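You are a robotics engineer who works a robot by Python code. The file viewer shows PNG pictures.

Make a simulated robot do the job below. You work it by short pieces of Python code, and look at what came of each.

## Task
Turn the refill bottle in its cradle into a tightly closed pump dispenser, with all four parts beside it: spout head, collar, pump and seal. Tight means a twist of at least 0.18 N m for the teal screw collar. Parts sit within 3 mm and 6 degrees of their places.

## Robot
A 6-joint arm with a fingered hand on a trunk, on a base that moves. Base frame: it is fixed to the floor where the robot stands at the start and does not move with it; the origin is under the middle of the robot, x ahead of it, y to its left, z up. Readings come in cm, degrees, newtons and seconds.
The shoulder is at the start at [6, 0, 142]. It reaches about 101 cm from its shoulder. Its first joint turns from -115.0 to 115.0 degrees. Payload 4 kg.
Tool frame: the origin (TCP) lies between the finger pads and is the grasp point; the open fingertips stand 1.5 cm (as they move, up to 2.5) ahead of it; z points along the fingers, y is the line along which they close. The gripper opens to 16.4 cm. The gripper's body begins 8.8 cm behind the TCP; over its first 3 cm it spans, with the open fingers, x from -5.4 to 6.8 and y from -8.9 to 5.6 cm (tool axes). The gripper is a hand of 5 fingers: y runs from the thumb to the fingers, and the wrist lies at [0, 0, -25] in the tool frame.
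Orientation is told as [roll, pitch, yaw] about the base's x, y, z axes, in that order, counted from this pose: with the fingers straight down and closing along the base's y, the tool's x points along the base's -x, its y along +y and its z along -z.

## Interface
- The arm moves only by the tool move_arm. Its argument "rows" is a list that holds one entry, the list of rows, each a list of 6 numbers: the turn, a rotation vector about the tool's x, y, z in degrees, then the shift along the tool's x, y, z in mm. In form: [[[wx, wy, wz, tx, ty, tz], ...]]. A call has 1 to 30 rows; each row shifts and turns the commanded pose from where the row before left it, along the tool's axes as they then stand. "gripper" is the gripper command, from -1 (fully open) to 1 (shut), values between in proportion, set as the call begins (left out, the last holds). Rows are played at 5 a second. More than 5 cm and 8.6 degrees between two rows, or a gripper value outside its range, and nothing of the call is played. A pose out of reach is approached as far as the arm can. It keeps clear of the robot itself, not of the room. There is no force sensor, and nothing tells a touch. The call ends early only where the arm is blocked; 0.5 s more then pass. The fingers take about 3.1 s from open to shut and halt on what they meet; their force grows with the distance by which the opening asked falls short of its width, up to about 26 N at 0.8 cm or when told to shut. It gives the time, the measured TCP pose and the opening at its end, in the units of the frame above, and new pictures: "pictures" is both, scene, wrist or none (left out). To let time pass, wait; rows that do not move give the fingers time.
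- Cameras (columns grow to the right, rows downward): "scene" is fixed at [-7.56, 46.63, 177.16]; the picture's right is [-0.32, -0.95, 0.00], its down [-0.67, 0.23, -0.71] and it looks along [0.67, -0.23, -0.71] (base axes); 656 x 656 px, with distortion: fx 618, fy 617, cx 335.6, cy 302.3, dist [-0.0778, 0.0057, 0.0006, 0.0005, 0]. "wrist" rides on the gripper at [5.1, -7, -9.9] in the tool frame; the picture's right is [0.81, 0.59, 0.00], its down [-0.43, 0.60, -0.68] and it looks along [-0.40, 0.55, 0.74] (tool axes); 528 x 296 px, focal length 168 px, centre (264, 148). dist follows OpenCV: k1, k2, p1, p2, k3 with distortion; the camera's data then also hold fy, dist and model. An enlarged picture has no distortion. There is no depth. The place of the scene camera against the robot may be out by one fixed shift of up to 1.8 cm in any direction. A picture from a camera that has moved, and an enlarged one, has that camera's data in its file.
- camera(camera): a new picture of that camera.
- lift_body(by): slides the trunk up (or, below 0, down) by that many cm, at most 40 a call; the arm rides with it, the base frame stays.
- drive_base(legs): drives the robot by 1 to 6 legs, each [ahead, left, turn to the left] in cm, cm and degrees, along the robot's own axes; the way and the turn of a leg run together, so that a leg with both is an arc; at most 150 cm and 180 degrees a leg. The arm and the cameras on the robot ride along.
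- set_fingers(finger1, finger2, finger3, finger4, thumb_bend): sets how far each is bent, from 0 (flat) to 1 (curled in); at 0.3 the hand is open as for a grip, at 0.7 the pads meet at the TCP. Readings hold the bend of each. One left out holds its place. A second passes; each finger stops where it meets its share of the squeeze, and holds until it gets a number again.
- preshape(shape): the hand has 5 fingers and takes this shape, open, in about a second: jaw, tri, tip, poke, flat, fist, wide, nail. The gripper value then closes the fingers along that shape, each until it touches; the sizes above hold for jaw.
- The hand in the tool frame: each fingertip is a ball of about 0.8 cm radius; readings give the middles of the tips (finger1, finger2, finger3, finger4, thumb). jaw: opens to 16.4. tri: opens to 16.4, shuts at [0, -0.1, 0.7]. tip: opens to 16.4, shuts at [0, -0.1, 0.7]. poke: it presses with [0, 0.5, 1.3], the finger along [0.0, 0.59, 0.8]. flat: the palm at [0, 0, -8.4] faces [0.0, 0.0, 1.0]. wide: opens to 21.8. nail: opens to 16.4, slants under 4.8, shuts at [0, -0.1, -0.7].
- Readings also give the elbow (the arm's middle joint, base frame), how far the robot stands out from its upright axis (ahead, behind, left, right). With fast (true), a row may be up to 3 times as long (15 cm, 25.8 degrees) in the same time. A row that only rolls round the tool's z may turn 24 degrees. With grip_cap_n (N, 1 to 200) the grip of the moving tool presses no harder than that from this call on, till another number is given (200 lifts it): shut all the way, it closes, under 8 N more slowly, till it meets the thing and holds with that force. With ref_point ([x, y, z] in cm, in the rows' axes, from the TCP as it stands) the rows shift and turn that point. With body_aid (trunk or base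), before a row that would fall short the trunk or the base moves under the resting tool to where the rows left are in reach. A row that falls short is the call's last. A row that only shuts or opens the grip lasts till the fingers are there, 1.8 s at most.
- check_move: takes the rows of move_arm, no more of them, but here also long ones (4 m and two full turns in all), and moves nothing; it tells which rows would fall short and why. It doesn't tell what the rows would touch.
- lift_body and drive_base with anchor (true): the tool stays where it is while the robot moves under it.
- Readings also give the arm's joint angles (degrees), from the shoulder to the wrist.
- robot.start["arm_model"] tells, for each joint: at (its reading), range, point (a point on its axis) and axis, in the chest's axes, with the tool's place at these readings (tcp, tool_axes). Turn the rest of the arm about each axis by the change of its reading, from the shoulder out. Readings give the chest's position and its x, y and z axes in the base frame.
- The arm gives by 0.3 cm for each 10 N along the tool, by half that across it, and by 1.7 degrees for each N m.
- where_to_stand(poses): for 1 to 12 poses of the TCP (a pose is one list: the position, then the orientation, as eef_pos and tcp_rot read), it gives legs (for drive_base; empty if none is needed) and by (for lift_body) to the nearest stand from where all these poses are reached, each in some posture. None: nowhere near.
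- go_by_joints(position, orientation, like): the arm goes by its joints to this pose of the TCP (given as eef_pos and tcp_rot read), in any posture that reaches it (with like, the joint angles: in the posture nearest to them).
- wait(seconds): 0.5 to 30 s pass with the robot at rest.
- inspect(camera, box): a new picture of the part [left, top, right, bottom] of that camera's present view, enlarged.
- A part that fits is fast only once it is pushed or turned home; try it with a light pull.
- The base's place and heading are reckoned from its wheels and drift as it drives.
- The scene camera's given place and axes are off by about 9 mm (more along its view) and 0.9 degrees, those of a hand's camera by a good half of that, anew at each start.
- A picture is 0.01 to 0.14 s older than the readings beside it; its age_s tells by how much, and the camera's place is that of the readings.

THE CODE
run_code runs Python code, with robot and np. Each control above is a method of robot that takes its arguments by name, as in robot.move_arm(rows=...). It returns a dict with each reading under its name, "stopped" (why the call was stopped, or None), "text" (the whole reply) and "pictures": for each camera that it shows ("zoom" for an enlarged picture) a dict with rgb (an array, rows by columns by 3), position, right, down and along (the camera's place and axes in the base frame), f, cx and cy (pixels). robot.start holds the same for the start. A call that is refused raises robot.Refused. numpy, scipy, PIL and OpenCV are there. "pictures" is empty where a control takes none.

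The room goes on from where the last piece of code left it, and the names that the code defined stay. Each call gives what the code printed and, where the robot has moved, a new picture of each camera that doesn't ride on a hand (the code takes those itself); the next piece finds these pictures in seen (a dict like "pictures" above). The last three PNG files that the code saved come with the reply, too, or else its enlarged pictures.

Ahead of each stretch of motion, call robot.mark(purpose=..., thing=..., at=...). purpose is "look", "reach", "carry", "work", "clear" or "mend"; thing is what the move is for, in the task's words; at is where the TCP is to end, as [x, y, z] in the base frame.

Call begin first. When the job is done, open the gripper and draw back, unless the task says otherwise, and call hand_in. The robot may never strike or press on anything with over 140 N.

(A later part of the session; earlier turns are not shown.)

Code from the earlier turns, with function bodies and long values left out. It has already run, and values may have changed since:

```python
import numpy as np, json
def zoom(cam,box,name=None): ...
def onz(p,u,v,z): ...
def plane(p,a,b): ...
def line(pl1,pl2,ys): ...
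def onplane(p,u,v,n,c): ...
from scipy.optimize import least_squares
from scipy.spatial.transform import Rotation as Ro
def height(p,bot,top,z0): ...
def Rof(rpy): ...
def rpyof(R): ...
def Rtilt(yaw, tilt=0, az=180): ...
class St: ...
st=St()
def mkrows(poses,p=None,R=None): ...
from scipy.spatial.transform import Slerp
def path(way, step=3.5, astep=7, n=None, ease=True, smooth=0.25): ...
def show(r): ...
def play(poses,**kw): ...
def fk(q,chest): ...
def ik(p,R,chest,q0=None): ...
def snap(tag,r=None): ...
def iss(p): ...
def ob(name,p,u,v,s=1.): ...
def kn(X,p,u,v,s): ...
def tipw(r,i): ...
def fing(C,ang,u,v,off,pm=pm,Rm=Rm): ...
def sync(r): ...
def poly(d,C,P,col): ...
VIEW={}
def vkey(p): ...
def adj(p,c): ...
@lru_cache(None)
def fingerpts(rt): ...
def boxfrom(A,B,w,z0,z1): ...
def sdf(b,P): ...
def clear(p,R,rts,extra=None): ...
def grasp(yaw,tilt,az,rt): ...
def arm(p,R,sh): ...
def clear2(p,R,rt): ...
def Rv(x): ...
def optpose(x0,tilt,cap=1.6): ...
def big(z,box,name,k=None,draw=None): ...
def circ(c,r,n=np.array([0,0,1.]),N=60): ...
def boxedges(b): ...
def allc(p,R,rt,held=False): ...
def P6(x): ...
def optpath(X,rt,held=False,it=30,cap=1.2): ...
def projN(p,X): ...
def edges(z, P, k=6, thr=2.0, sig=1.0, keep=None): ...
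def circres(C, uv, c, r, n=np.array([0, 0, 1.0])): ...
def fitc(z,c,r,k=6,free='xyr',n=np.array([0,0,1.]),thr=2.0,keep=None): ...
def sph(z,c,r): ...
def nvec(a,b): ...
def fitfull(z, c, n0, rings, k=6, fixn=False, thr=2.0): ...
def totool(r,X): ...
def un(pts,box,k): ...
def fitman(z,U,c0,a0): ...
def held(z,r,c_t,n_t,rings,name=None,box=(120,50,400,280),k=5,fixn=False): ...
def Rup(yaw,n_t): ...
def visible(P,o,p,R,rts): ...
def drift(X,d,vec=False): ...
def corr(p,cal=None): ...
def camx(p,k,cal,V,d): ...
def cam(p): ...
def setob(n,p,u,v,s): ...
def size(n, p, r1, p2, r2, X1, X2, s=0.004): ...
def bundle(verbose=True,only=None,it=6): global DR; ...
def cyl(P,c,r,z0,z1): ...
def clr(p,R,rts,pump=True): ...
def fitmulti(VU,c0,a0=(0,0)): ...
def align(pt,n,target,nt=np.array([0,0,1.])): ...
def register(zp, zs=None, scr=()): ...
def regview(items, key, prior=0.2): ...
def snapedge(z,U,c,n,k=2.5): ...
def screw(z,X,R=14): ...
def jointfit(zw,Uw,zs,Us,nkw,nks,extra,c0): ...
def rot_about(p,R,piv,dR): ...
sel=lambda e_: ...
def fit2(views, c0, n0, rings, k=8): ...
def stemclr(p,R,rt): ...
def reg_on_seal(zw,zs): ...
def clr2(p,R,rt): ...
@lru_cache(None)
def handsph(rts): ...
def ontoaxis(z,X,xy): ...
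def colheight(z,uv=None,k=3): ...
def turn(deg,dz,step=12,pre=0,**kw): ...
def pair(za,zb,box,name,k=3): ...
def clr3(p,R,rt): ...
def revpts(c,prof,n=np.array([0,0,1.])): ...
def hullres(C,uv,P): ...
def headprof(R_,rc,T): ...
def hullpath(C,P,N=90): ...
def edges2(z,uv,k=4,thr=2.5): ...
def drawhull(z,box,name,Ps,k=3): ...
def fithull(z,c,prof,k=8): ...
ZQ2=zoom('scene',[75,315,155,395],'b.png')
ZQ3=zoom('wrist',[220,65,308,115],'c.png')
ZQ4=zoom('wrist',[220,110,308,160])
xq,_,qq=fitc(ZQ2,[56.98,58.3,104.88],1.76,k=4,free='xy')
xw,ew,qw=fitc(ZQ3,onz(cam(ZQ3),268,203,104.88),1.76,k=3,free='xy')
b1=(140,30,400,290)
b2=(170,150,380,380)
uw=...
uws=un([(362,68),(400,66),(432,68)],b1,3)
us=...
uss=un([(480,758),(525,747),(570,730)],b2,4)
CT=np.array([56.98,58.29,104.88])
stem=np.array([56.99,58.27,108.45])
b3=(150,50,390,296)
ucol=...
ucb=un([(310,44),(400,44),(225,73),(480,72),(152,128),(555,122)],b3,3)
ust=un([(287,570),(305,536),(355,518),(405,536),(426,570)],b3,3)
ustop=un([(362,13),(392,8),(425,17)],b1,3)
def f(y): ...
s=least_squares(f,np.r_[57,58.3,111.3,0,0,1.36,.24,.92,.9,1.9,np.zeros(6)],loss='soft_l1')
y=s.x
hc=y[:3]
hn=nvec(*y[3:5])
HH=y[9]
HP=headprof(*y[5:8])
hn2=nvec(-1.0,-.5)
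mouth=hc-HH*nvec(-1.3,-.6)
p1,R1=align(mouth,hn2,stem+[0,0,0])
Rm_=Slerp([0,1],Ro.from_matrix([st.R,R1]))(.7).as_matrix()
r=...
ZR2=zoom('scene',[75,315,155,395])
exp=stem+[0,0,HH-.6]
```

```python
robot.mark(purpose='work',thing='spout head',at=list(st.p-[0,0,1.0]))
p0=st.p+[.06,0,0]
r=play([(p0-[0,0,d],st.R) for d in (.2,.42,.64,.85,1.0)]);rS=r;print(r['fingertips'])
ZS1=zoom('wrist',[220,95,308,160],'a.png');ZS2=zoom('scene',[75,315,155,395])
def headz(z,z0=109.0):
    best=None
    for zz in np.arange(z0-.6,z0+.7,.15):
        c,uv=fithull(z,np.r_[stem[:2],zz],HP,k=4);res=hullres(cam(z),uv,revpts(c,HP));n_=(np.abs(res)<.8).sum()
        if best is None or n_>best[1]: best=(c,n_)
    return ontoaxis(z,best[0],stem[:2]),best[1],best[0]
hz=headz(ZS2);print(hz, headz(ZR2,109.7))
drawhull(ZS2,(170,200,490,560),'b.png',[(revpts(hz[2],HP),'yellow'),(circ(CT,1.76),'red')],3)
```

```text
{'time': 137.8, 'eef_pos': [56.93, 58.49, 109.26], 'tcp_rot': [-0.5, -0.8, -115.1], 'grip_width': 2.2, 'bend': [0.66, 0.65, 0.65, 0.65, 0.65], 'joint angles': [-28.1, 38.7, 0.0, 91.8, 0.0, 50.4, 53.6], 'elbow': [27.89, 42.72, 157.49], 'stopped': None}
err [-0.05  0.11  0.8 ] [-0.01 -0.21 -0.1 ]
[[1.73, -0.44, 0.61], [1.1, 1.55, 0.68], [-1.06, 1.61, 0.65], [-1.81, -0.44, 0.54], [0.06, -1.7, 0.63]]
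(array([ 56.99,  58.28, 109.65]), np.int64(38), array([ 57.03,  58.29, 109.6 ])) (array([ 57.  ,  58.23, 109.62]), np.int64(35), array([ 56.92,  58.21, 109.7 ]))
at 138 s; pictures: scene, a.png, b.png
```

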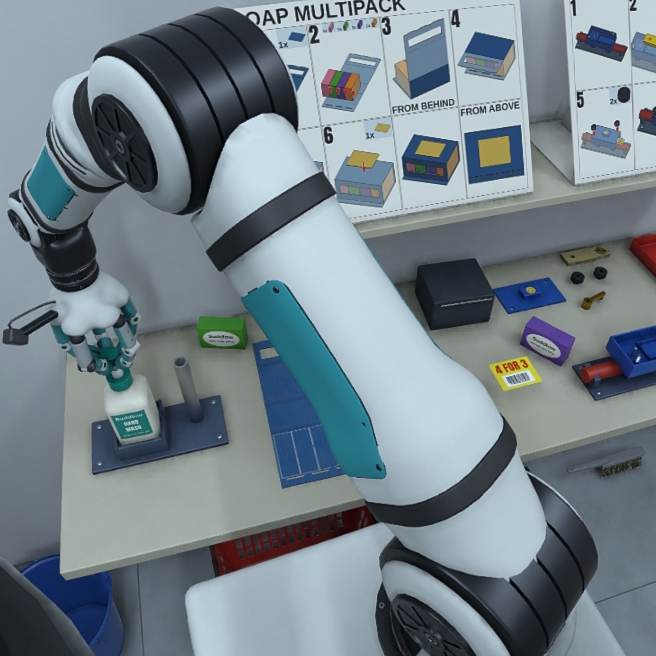

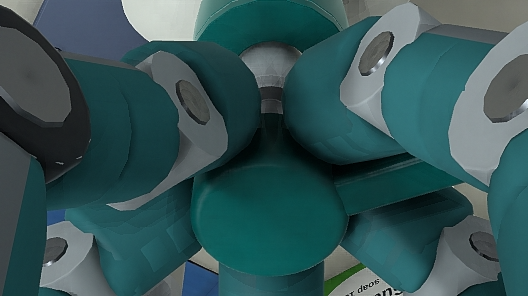

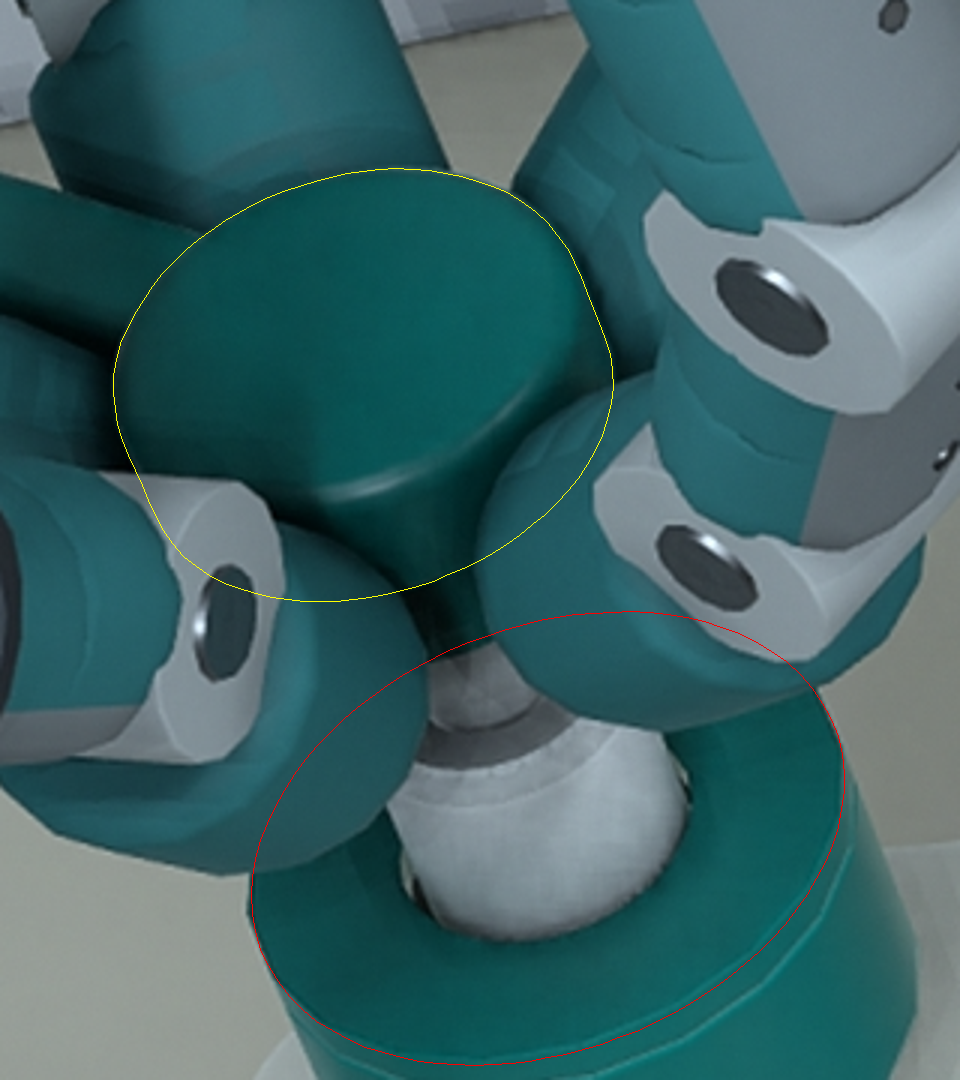

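```python
ZS3=zoom('scene',[88,338,148,398])
p0=st.p.copy()
r=play([(p0,st.R),(p0-[0,0,.15],st.R),(p0-[0,0,.3],st.R),(p0-[0,0,.45],st.R),(p0-[0,0,.6],st.R),(p0-[0,0,.6],st.R)],gripper=1,grip_cap_n=26);rT=r;print(r['fingertips'])
ZT1=zoom('wrist',[220,95,308,160]);ZT3=zoom('scene',[88,338,148,398])
pair(ZS3,ZT3,(130,40,440,480),'a.png',2);pair(ZS1,ZT1,(170,20,370,296),'b.png',2)
```

```text
{'time': 139.4, 'eef_pos': [56.86, 58.53, 108.13], 'tcp_rot': [-0.5, -0.9, -115.1], 'grip_width': 2.11, 'bend': [0.69, 0.69, 0.69, 0.69, 0.66], 'joint angles': [-28.1, 39.6, 0.0, 92.2, -0.1, 49.1, 53.6], 'elbow': [28.4, 42.71, 157.2], 'stopped': None}
err [-0.12  0.15  0.27] [-0.1  -0.17 -0.1 ]
[[1.19, -0.22, 0.42], [0.68, 1.1, 0.41], [-0.69, 1.12, 0.27], [-1.25, -0.43, 0.24], [0.0, -1.19, 0.34]]
at 139 s; pictures: scene, a.png, b.png
```

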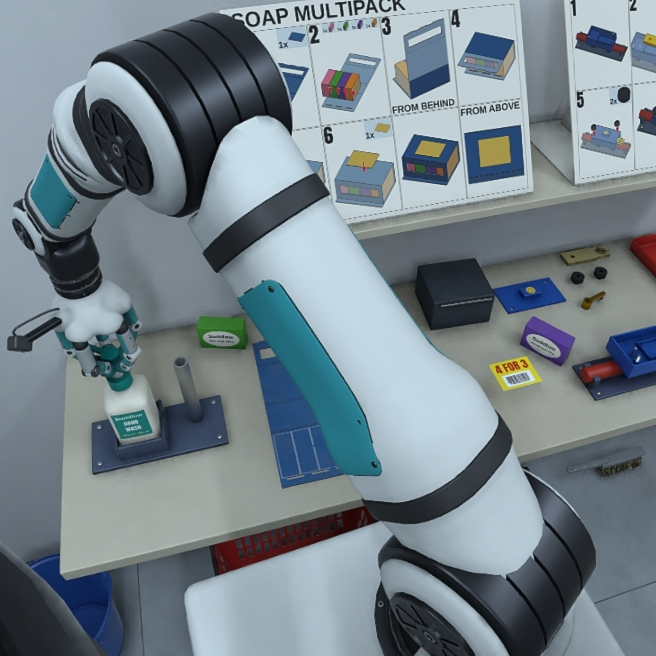

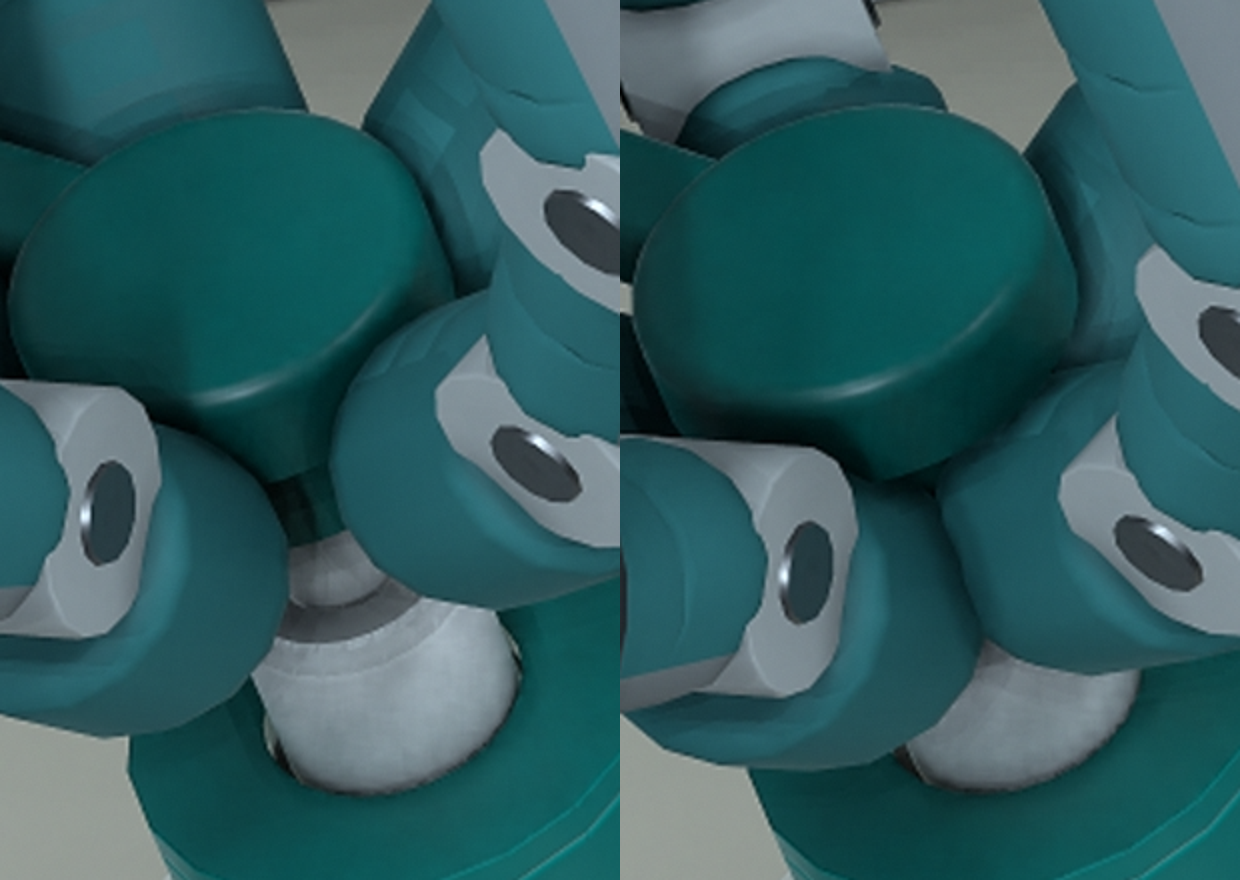

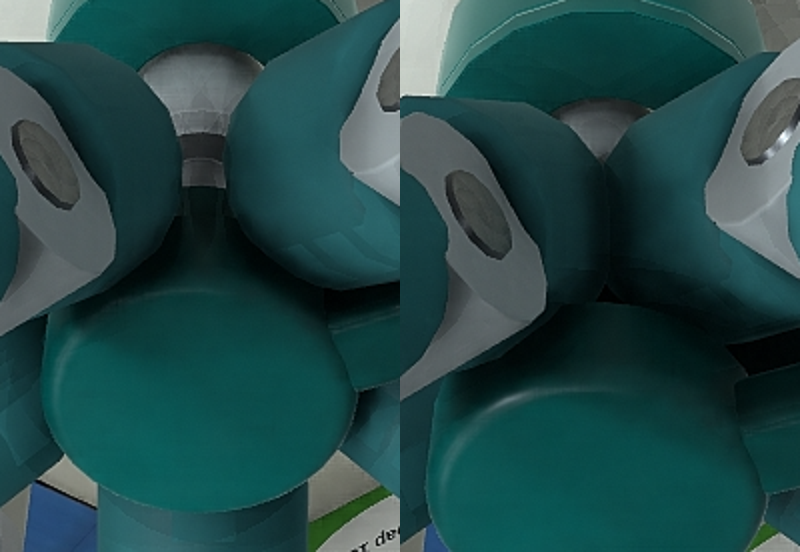

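```python
ZT4=zoom('scene',[85,335,185,435])
p0=st.p.copy()
r=play([(p0+[0,0,d],st.R) for d in (.2,.4,.6)]);rU=r;print(r['fingertips'])
ZU3=zoom('scene',[88,338,148,398]);ZU4=zoom('scene',[85,335,185,435])
pair(ZT3,ZU3,(130,20,480,620),'a.png',1);pair(ZT4,ZU4,(60,0,560,656),'b.png',1)
for z in (ZT3,ZU3): print(fitc(z,CT,1.76,k=6,free='xy')[::2],fitc(z,CT+[0,0,.4],1.76,k=6,free='xy')[::2])
```

```text
{'time': 140.5, 'eef_pos': [56.96, 58.47, 108.52], 'tcp_rot': [-0.5, -0.9, -115.1], 'grip_width': 2.11, 'bend': [0.69, 0.69, 0.69, 0.69, 0.66], 'joint angles': [-28.1, 38.9, 0.0, 92.3, -0.1, 49.6, 53.7], 'elbow': [27.85, 42.72, 157.37], 'stopped': None}
err [-0.02  0.09  0.06] [-0.1  -0.17 -0.1 ]
[[1.19, -0.22, 0.42], [0.68, 1.1, 0.41], [-0.69, 1.12, 0.27], [-1.25, -0.43, 0.24], [0.0, -1.19, 0.34]]
(array([ 57.06,  58.31, 104.88,   1.76]), (48, 0.63)) (array([ 56.98,  58.31, 105.28,   1.76]), (11, 0.47))
(array([ 57.08,  58.31, 104.88,   1.76]), (15, 0.47)) (array([ 57.08,  58.32, 105.28,   1.76]), (28, 0.48))
at 140 s; pictures: scene, a.png, b.png
```

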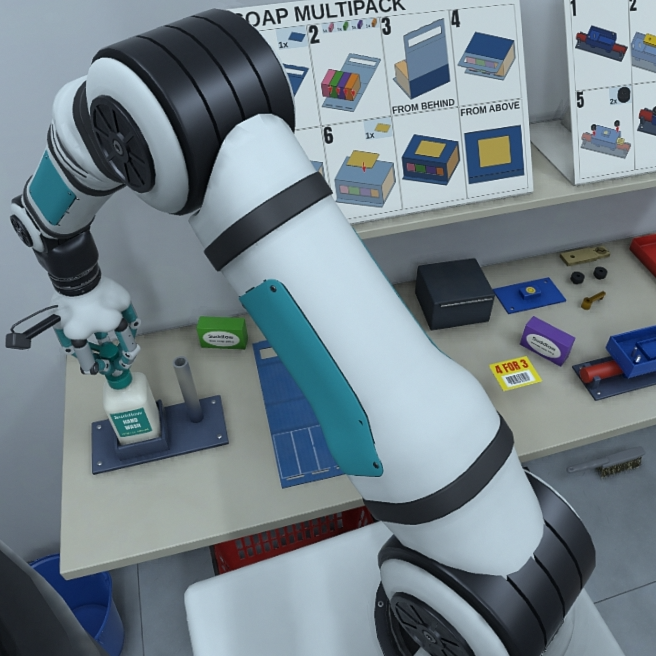

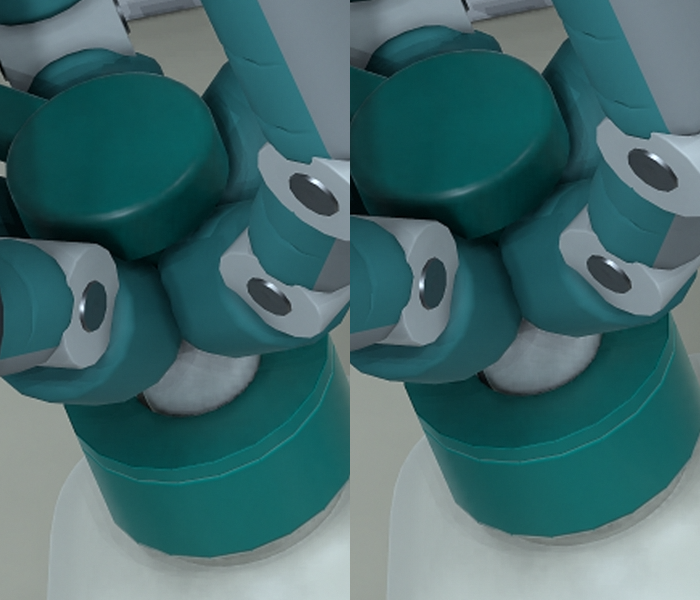

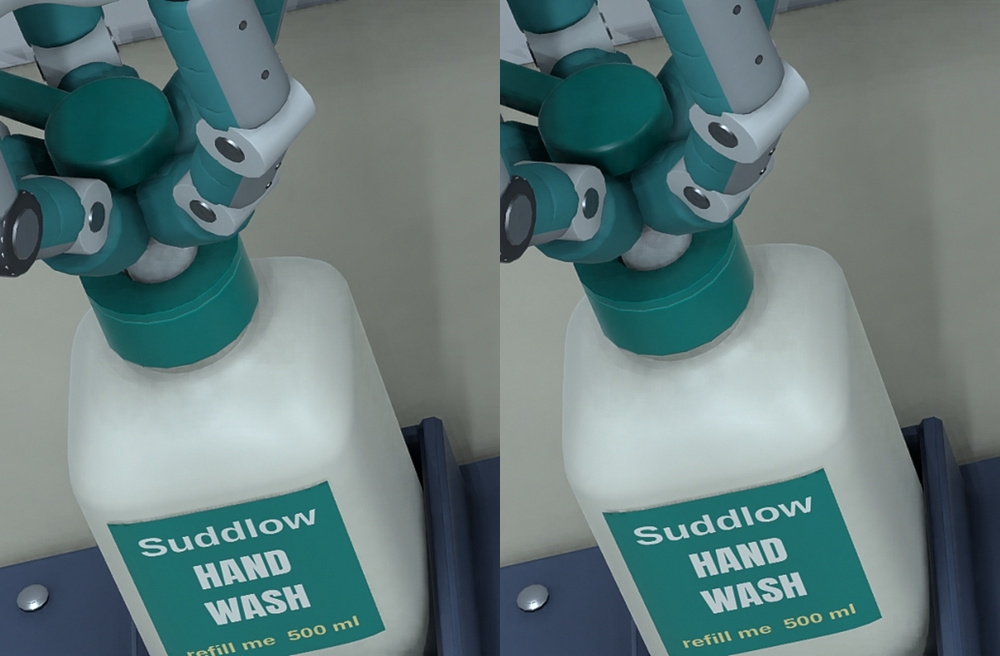

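```python
print(st.p, st.R)
r=robot.camera(camera='scene')
print({k:v for k,v in r.items() if k not in('pictures','text')})
z=zoom('scene',[85,330,165,410],'a.png')
```

```text
[ 56.98  58.38 108.46] [[ 0.42  0.91 -0.02]
 [ 0.91 -0.42 -0.01]
 [-0.02 -0.01 -1.  ]]
{'stopped': None, 'taken': ''}
at 140 s; pictures: a.png
```

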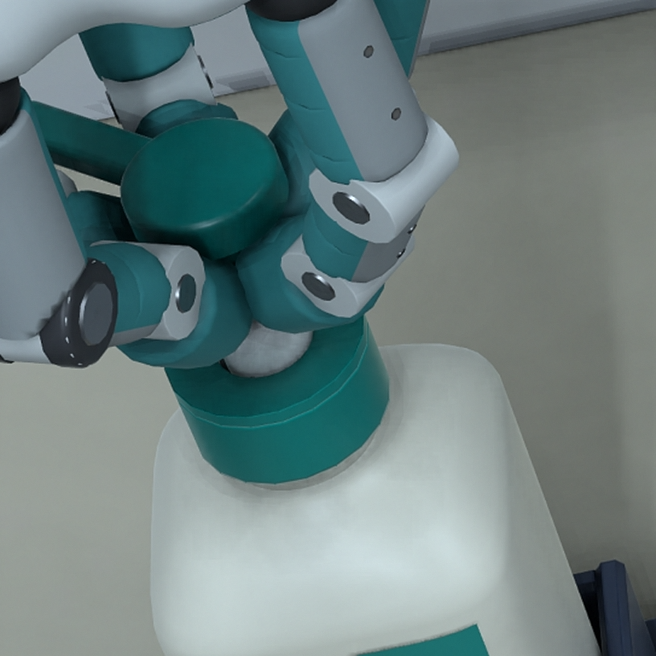

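```python
p=st.p.copy(); R=st.R.copy()
q=p.copy(); q[2]=107.97
robot.mark(purpose='work',thing='spout head',at=[float(v) for v in q])
r=play([((p+q)/2,R),(q,R)])
z=zoom('scene',[85,330,165,410],'a.png')
```

```text
{'time': 141.4, 'eef_pos': [57.02, 58.37, 108.13], 'tcp_rot': [-0.5, -0.9, -115.1], 'grip_width': 2.08, 'bend': [0.69, 0.69, 0.69, 0.69, 0.66], 'joint angles': [-28.1, 39.5, 0.0, 92.2, -0.1, 49.2, 53.6], 'elbow': [28.03, 42.79, 157.11], 'stopped': None}
err [ 0.04 -0.01  0.16] [-0.1  -0.17 -0.1 ]
at 141 s; pictures: scene, a.png
```

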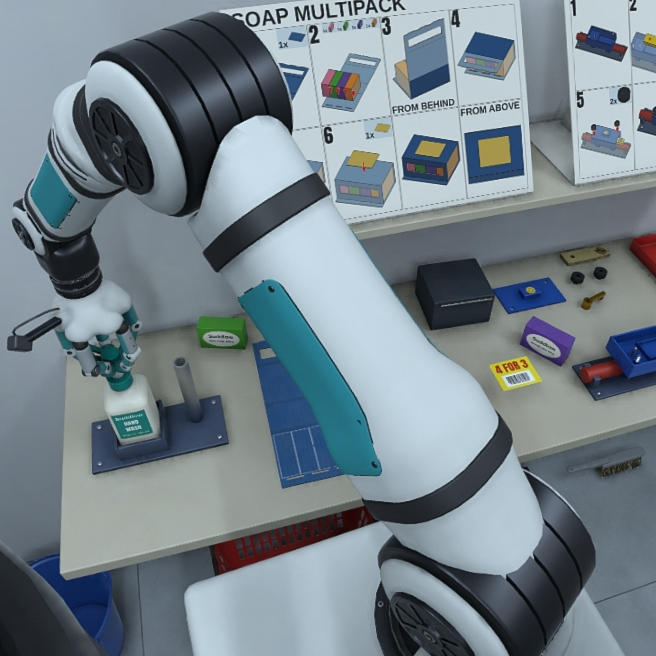

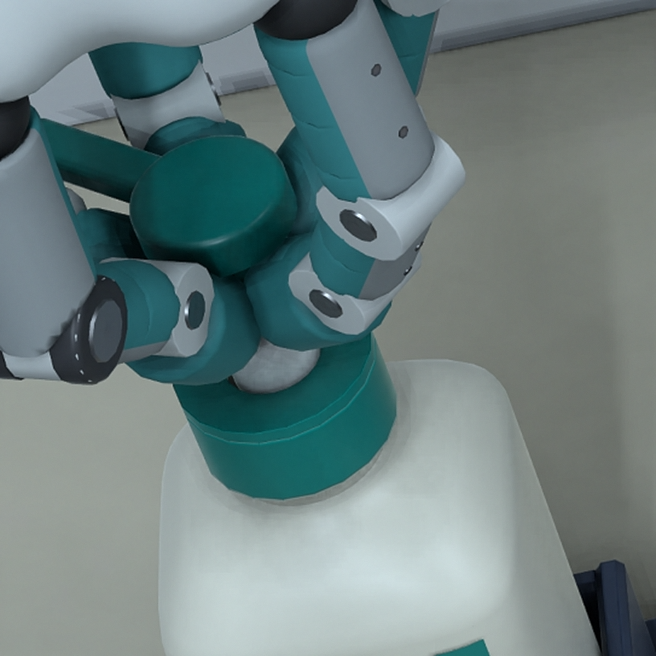

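```python
robot.mark(purpose='clear',thing='spout head',at=[50.0,54.0,121.0])
p=st.p.copy(); p[2]=108.1
r=play([(p,st.R)]*4,gripper=0.35)
print(r['text'][:1500])
z=zoom('scene',[75,320,175,420],'a.png')
```

```text
{'time': 142.7, 'eef_pos': [56.97, 58.38, 108.21], 'tcp_rot': [-0.5, -0.9, -115.1], 'grip_width': 5.12, 'bend': [0.58, 0.58, 0.58, 0.58, 0.57], 'joint angles': [-28.1, 39.3, 0.0, 92.3, -0.1, 49.3, 53.7], 'elbow': [28.16, 42.92, 157.3], 'stopped': None}
err [-0.01 -0.    0.11] [-0.1  -0.17 -0.1 ]
time: 142.7
eef_pos: [56.97, 58.38, 108.21]
tcp_rot: [-0.5, -0.9, -115.1]
grip_width: 5.12
shape: jaw
bend: [0.58, 0.58, 0.58, 0.58, 0.57]
fingertips: [[3.09, -0.95, 0.61], [1.97, 2.57, 0.63], [-1.94, 2.68, 0.61], [-3.17, -1.01, 0.61], [-0.1, -3.29, 0.54]]
joint angles: [-28.1, 39.3, 0.0, 92.3, -0.1, 49.3, 53.7]
elbow: [28.16, 42.92, 157.3]
joints allow a turn about the tool's z of: [120.0, -220.0]
trunk travel left (down, up): [-85.3, 13.7]
robot x, y, heading: [0.14, 30.5, 0.6]
stands out: [64.5, 30.8, 38.0, 30.8]
chest position: [0.08, 30.83, 132.43]
chest axes: [[1.0, 0.0065, -0.0016], [-0.0066, 1.0, -0.0019], [0.0016, 0.0019, 1.0]]
at 143 s; pictures: scene, a.png
```

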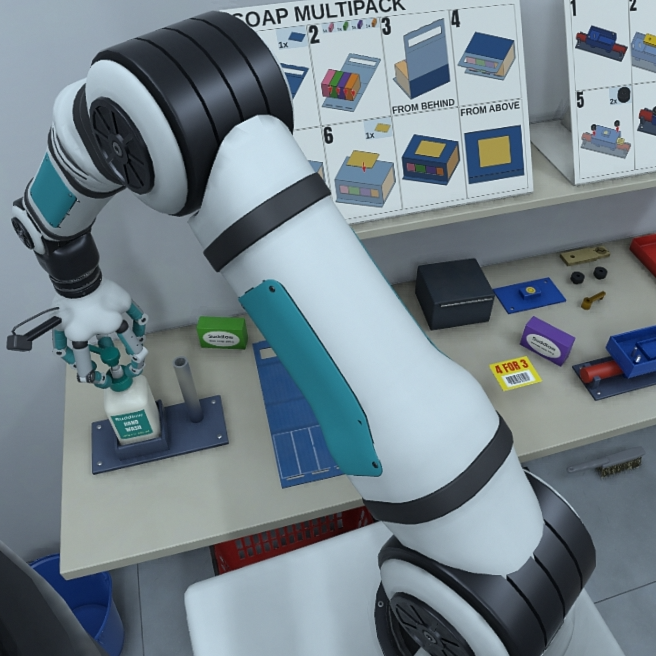

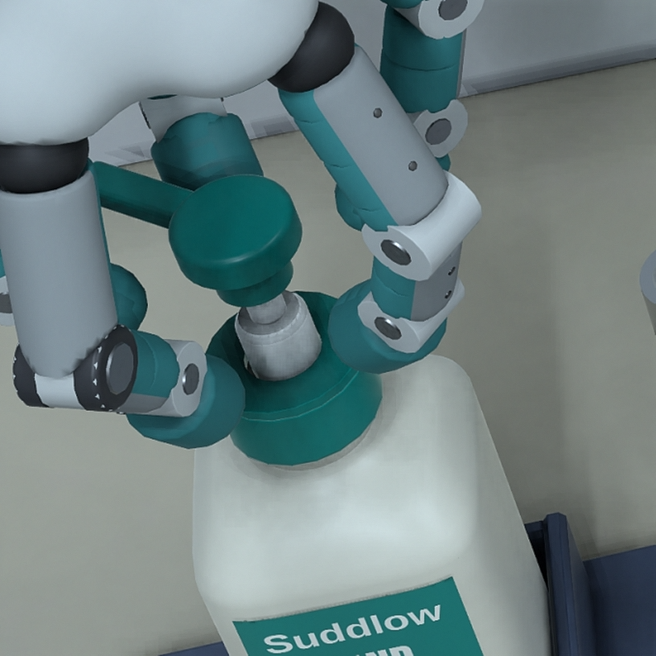

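```python
z=zoom('scene',[90,335,140,385],'a.png')
w=robot.camera(camera='wrist')
from PIL import Image
Image.fromarray(w['pictures']['wrist']['rgb']).resize((1056,592),Image.LANCZOS).save('b.png')
```

```text
at 143 s; pictures: a.png, b.png
```

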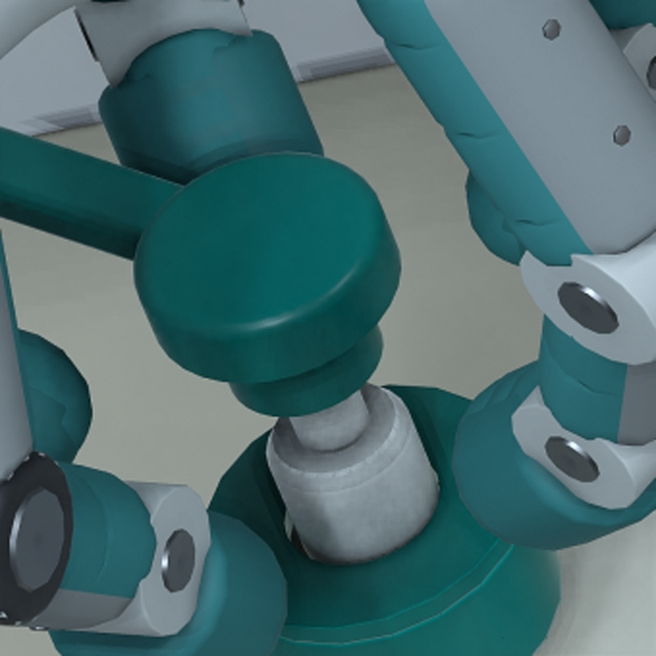

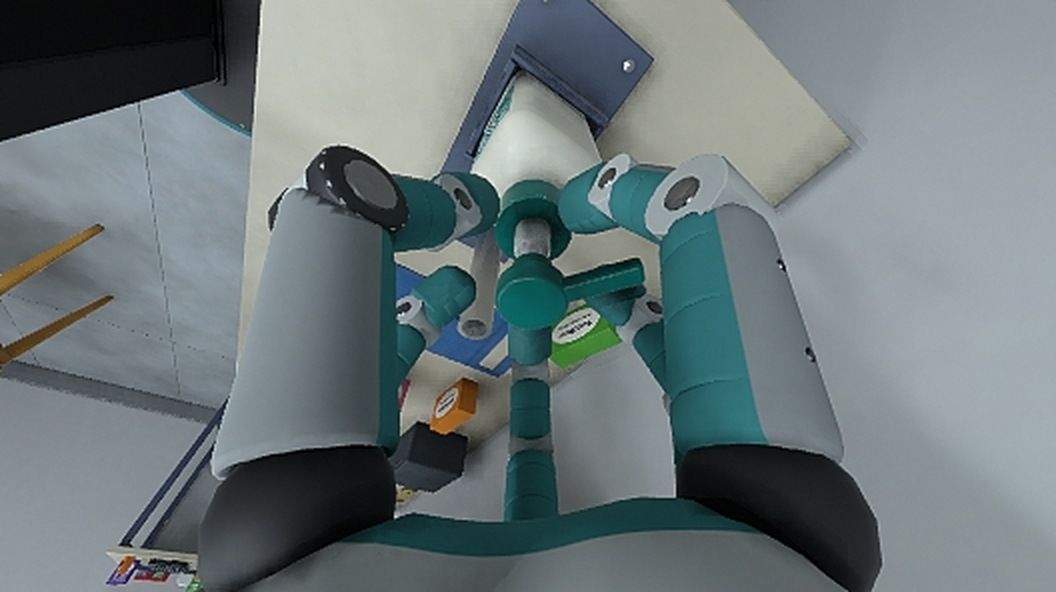

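```python
print(HP)
try:
    print(headz(z,109.5))
except Exception as e: print('x',e)
R=st.R
way=[(st.p.copy(),R),(np.array([56.98,58.38,113.5]),R),(np.array([55.5,57.8,118.0]),R),(np.array([48.0,55.0,122.0]),R)]
P=path(way,step=2.5,smooth=1) if True else None
for p_,R_ in P: print(np.round(p_,2))
print(robot.check_move(rows=[mkrows(P)])['text'])
```

```text
[(np.float64(1.1083646663877613), np.float64(0.0)), (np.float64(1.1974859968482714), np.float64(-0.017727334825924868)), (np.float64(1.273039412633041), np.float64(-0.0682105132751428)), (np.float64(1.323522591082259), np.float64(-0.1437639290599126)), (np.float64(1.3412499259081838), np.float64(-0.23288525952042258)), (np.float64(1.341249925908184), np.float64(-0.9231321395857912))]
(array([ 56.99,  58.28, 109.62]), np.int64(79), array([ 56.96,  58.27, 109.65]))
[ 56.98  58.38 109.47]
[ 56.96  58.37 111.05]
[ 56.62  58.24 112.9 ]
[ 55.61  57.86 114.63]
[ 54.05  57.27 116.14]
[ 53.28  56.98 118.2 ]
[ 52.02  56.5  119.77]
[ 50.48  55.92 120.68]
[ 49.15  55.43 121.39]
[ 48.  55. 122.]
every row is in reach
fingertips at the last pose, as now bent (base frame): [[48.3, 58.3, 121.5], [51.1, 55.7, 121.5], [49.5, 52.2, 121.5], [45.7, 52.7, 121.6], [44.9, 56.5, 121.6]]
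at 143 s; pictures: scene
```

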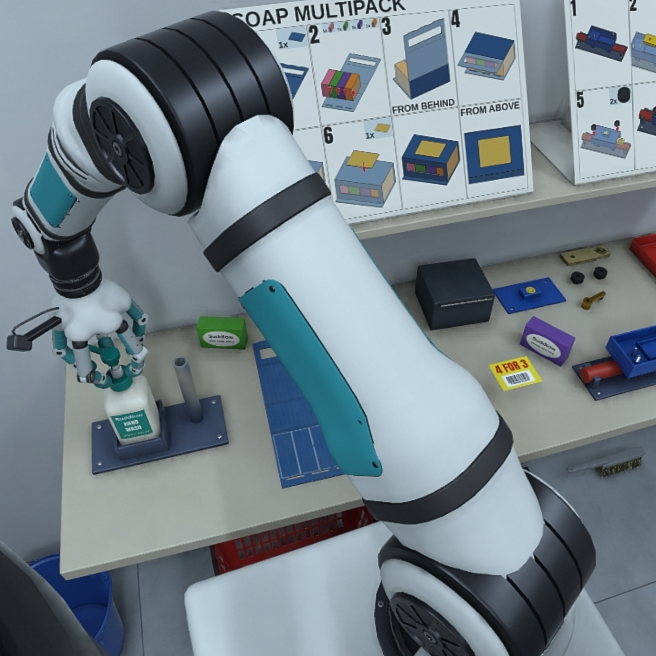

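```python
robot.mark(purpose='clear',thing='spout head',at=[48.0,55.0,122.0])
P=path(way[1:],step=2.5,smooth=0.25)
for p_,R_ in P: print(np.round(p_,2))
r=play(P,gripper=-1,pictures='wrist')
Image.fromarray(r['pictures']['wrist']['rgb']).resize((1056,592),Image.LANCZOS).save('b.png')
z=zoom('scene',[80,325,230,475],'c.png')
z=zoom('scene',[85,330,155,400],'a.png')
```

```text
[ 56.98  58.38 109.48]
[ 56.98  58.38 111.06]
[ 56.83  58.32 112.94]
[ 56.41  58.16 115.11]
[ 55.45  57.79 117.2 ]
[ 53.91  57.21 118.77]
[ 52.08  56.52 119.82]
[ 50.48  55.92 120.68]
[ 49.15  55.43 121.39]
[ 48.  55. 122.]
{'time': 145.1, 'eef_pos': [47.83, 55.16, 122.07], 'tcp_rot': [-0.4, -0.8, -115.1], 'grip_width': 16.37, 'bend': [0.3, 0.3, 0.3, 0.3, 0.3], 'joint angles': [-29.7, 14.5, 0.0, 108.2, -0.1, 58.2, 55.2], 'elbow': [16.94, 37.19, 165.78], 'stopped': None}
err [-0.17  0.16  0.07] [-0.06 -0.3  -0.1 ]
at 145 s; pictures: scene, b.png, c.png, a.png
```

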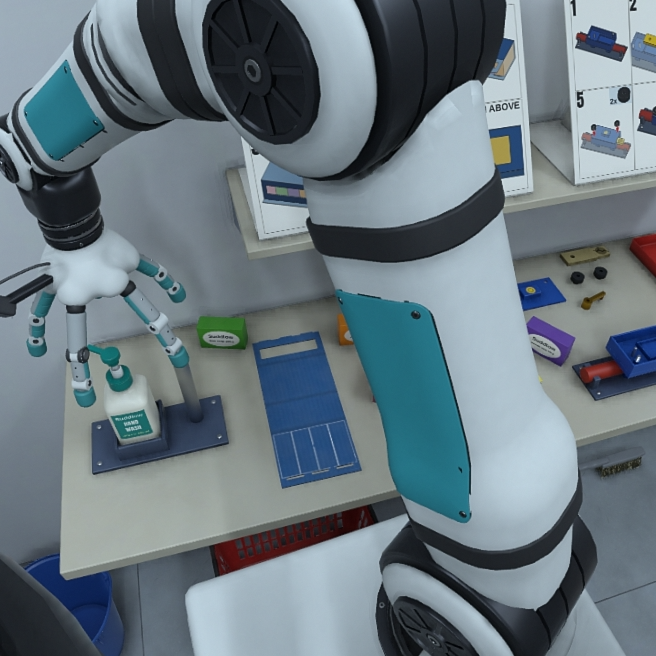

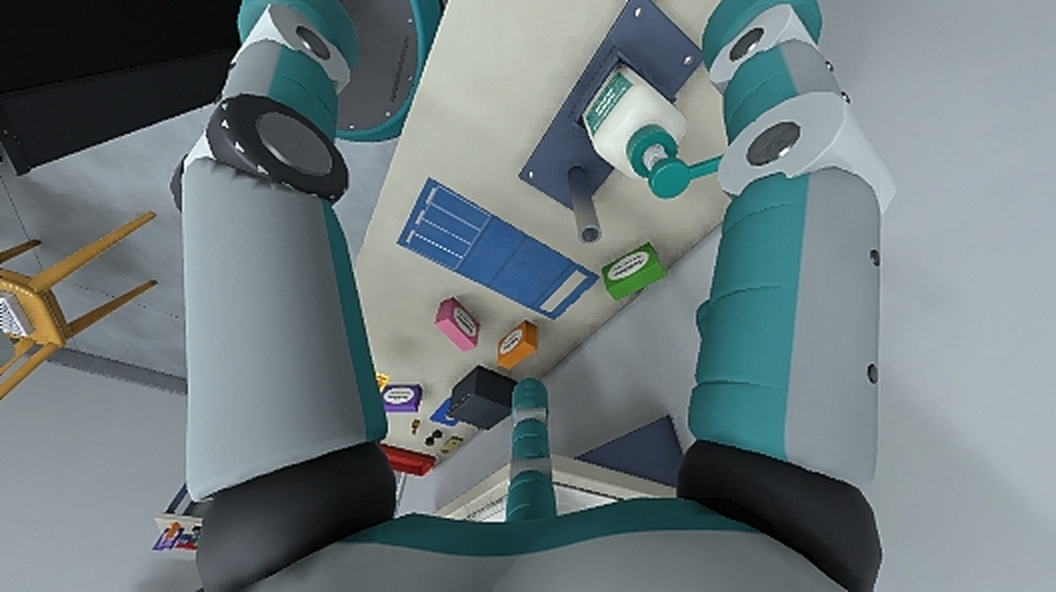

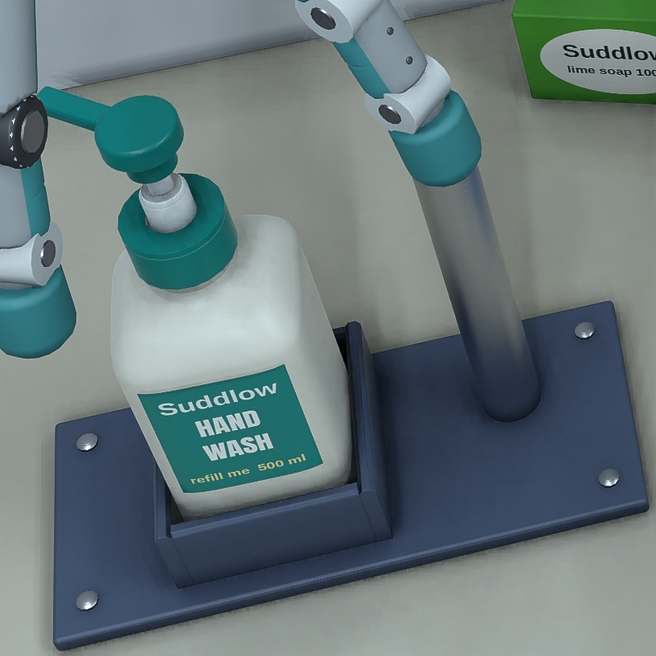

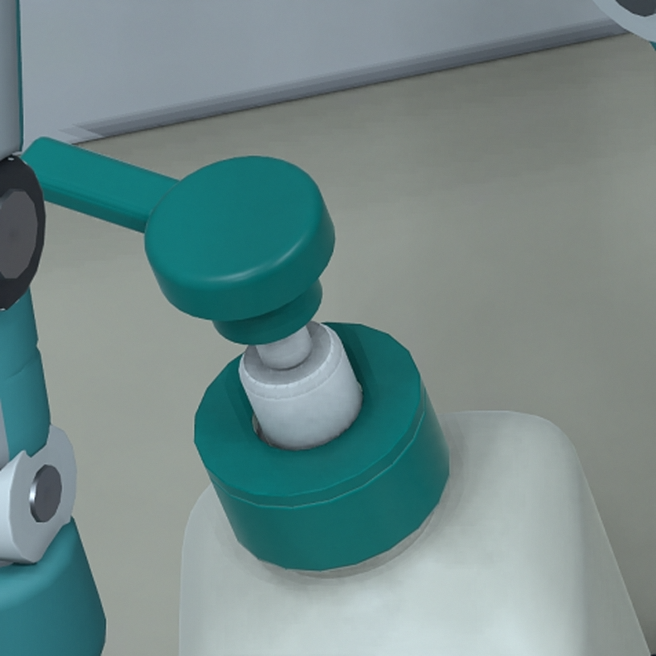

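```python
print(headz(z,109.5))
try: print(colheight(z))
except Exception as e: print('x',e)
print(CT)
```

```text
(array([ 56.99,  58.28, 109.62]), np.int64(88), array([ 56.95,  58.27, 109.65]))
(array([ 56.93,  58.31, 104.94]), (66, 0.39))
[ 56.98  58.29 104.88]
at 145 s; pictures: none, as the robot has not moved
```

Request:
hand_in()

```text
Handed in.
```

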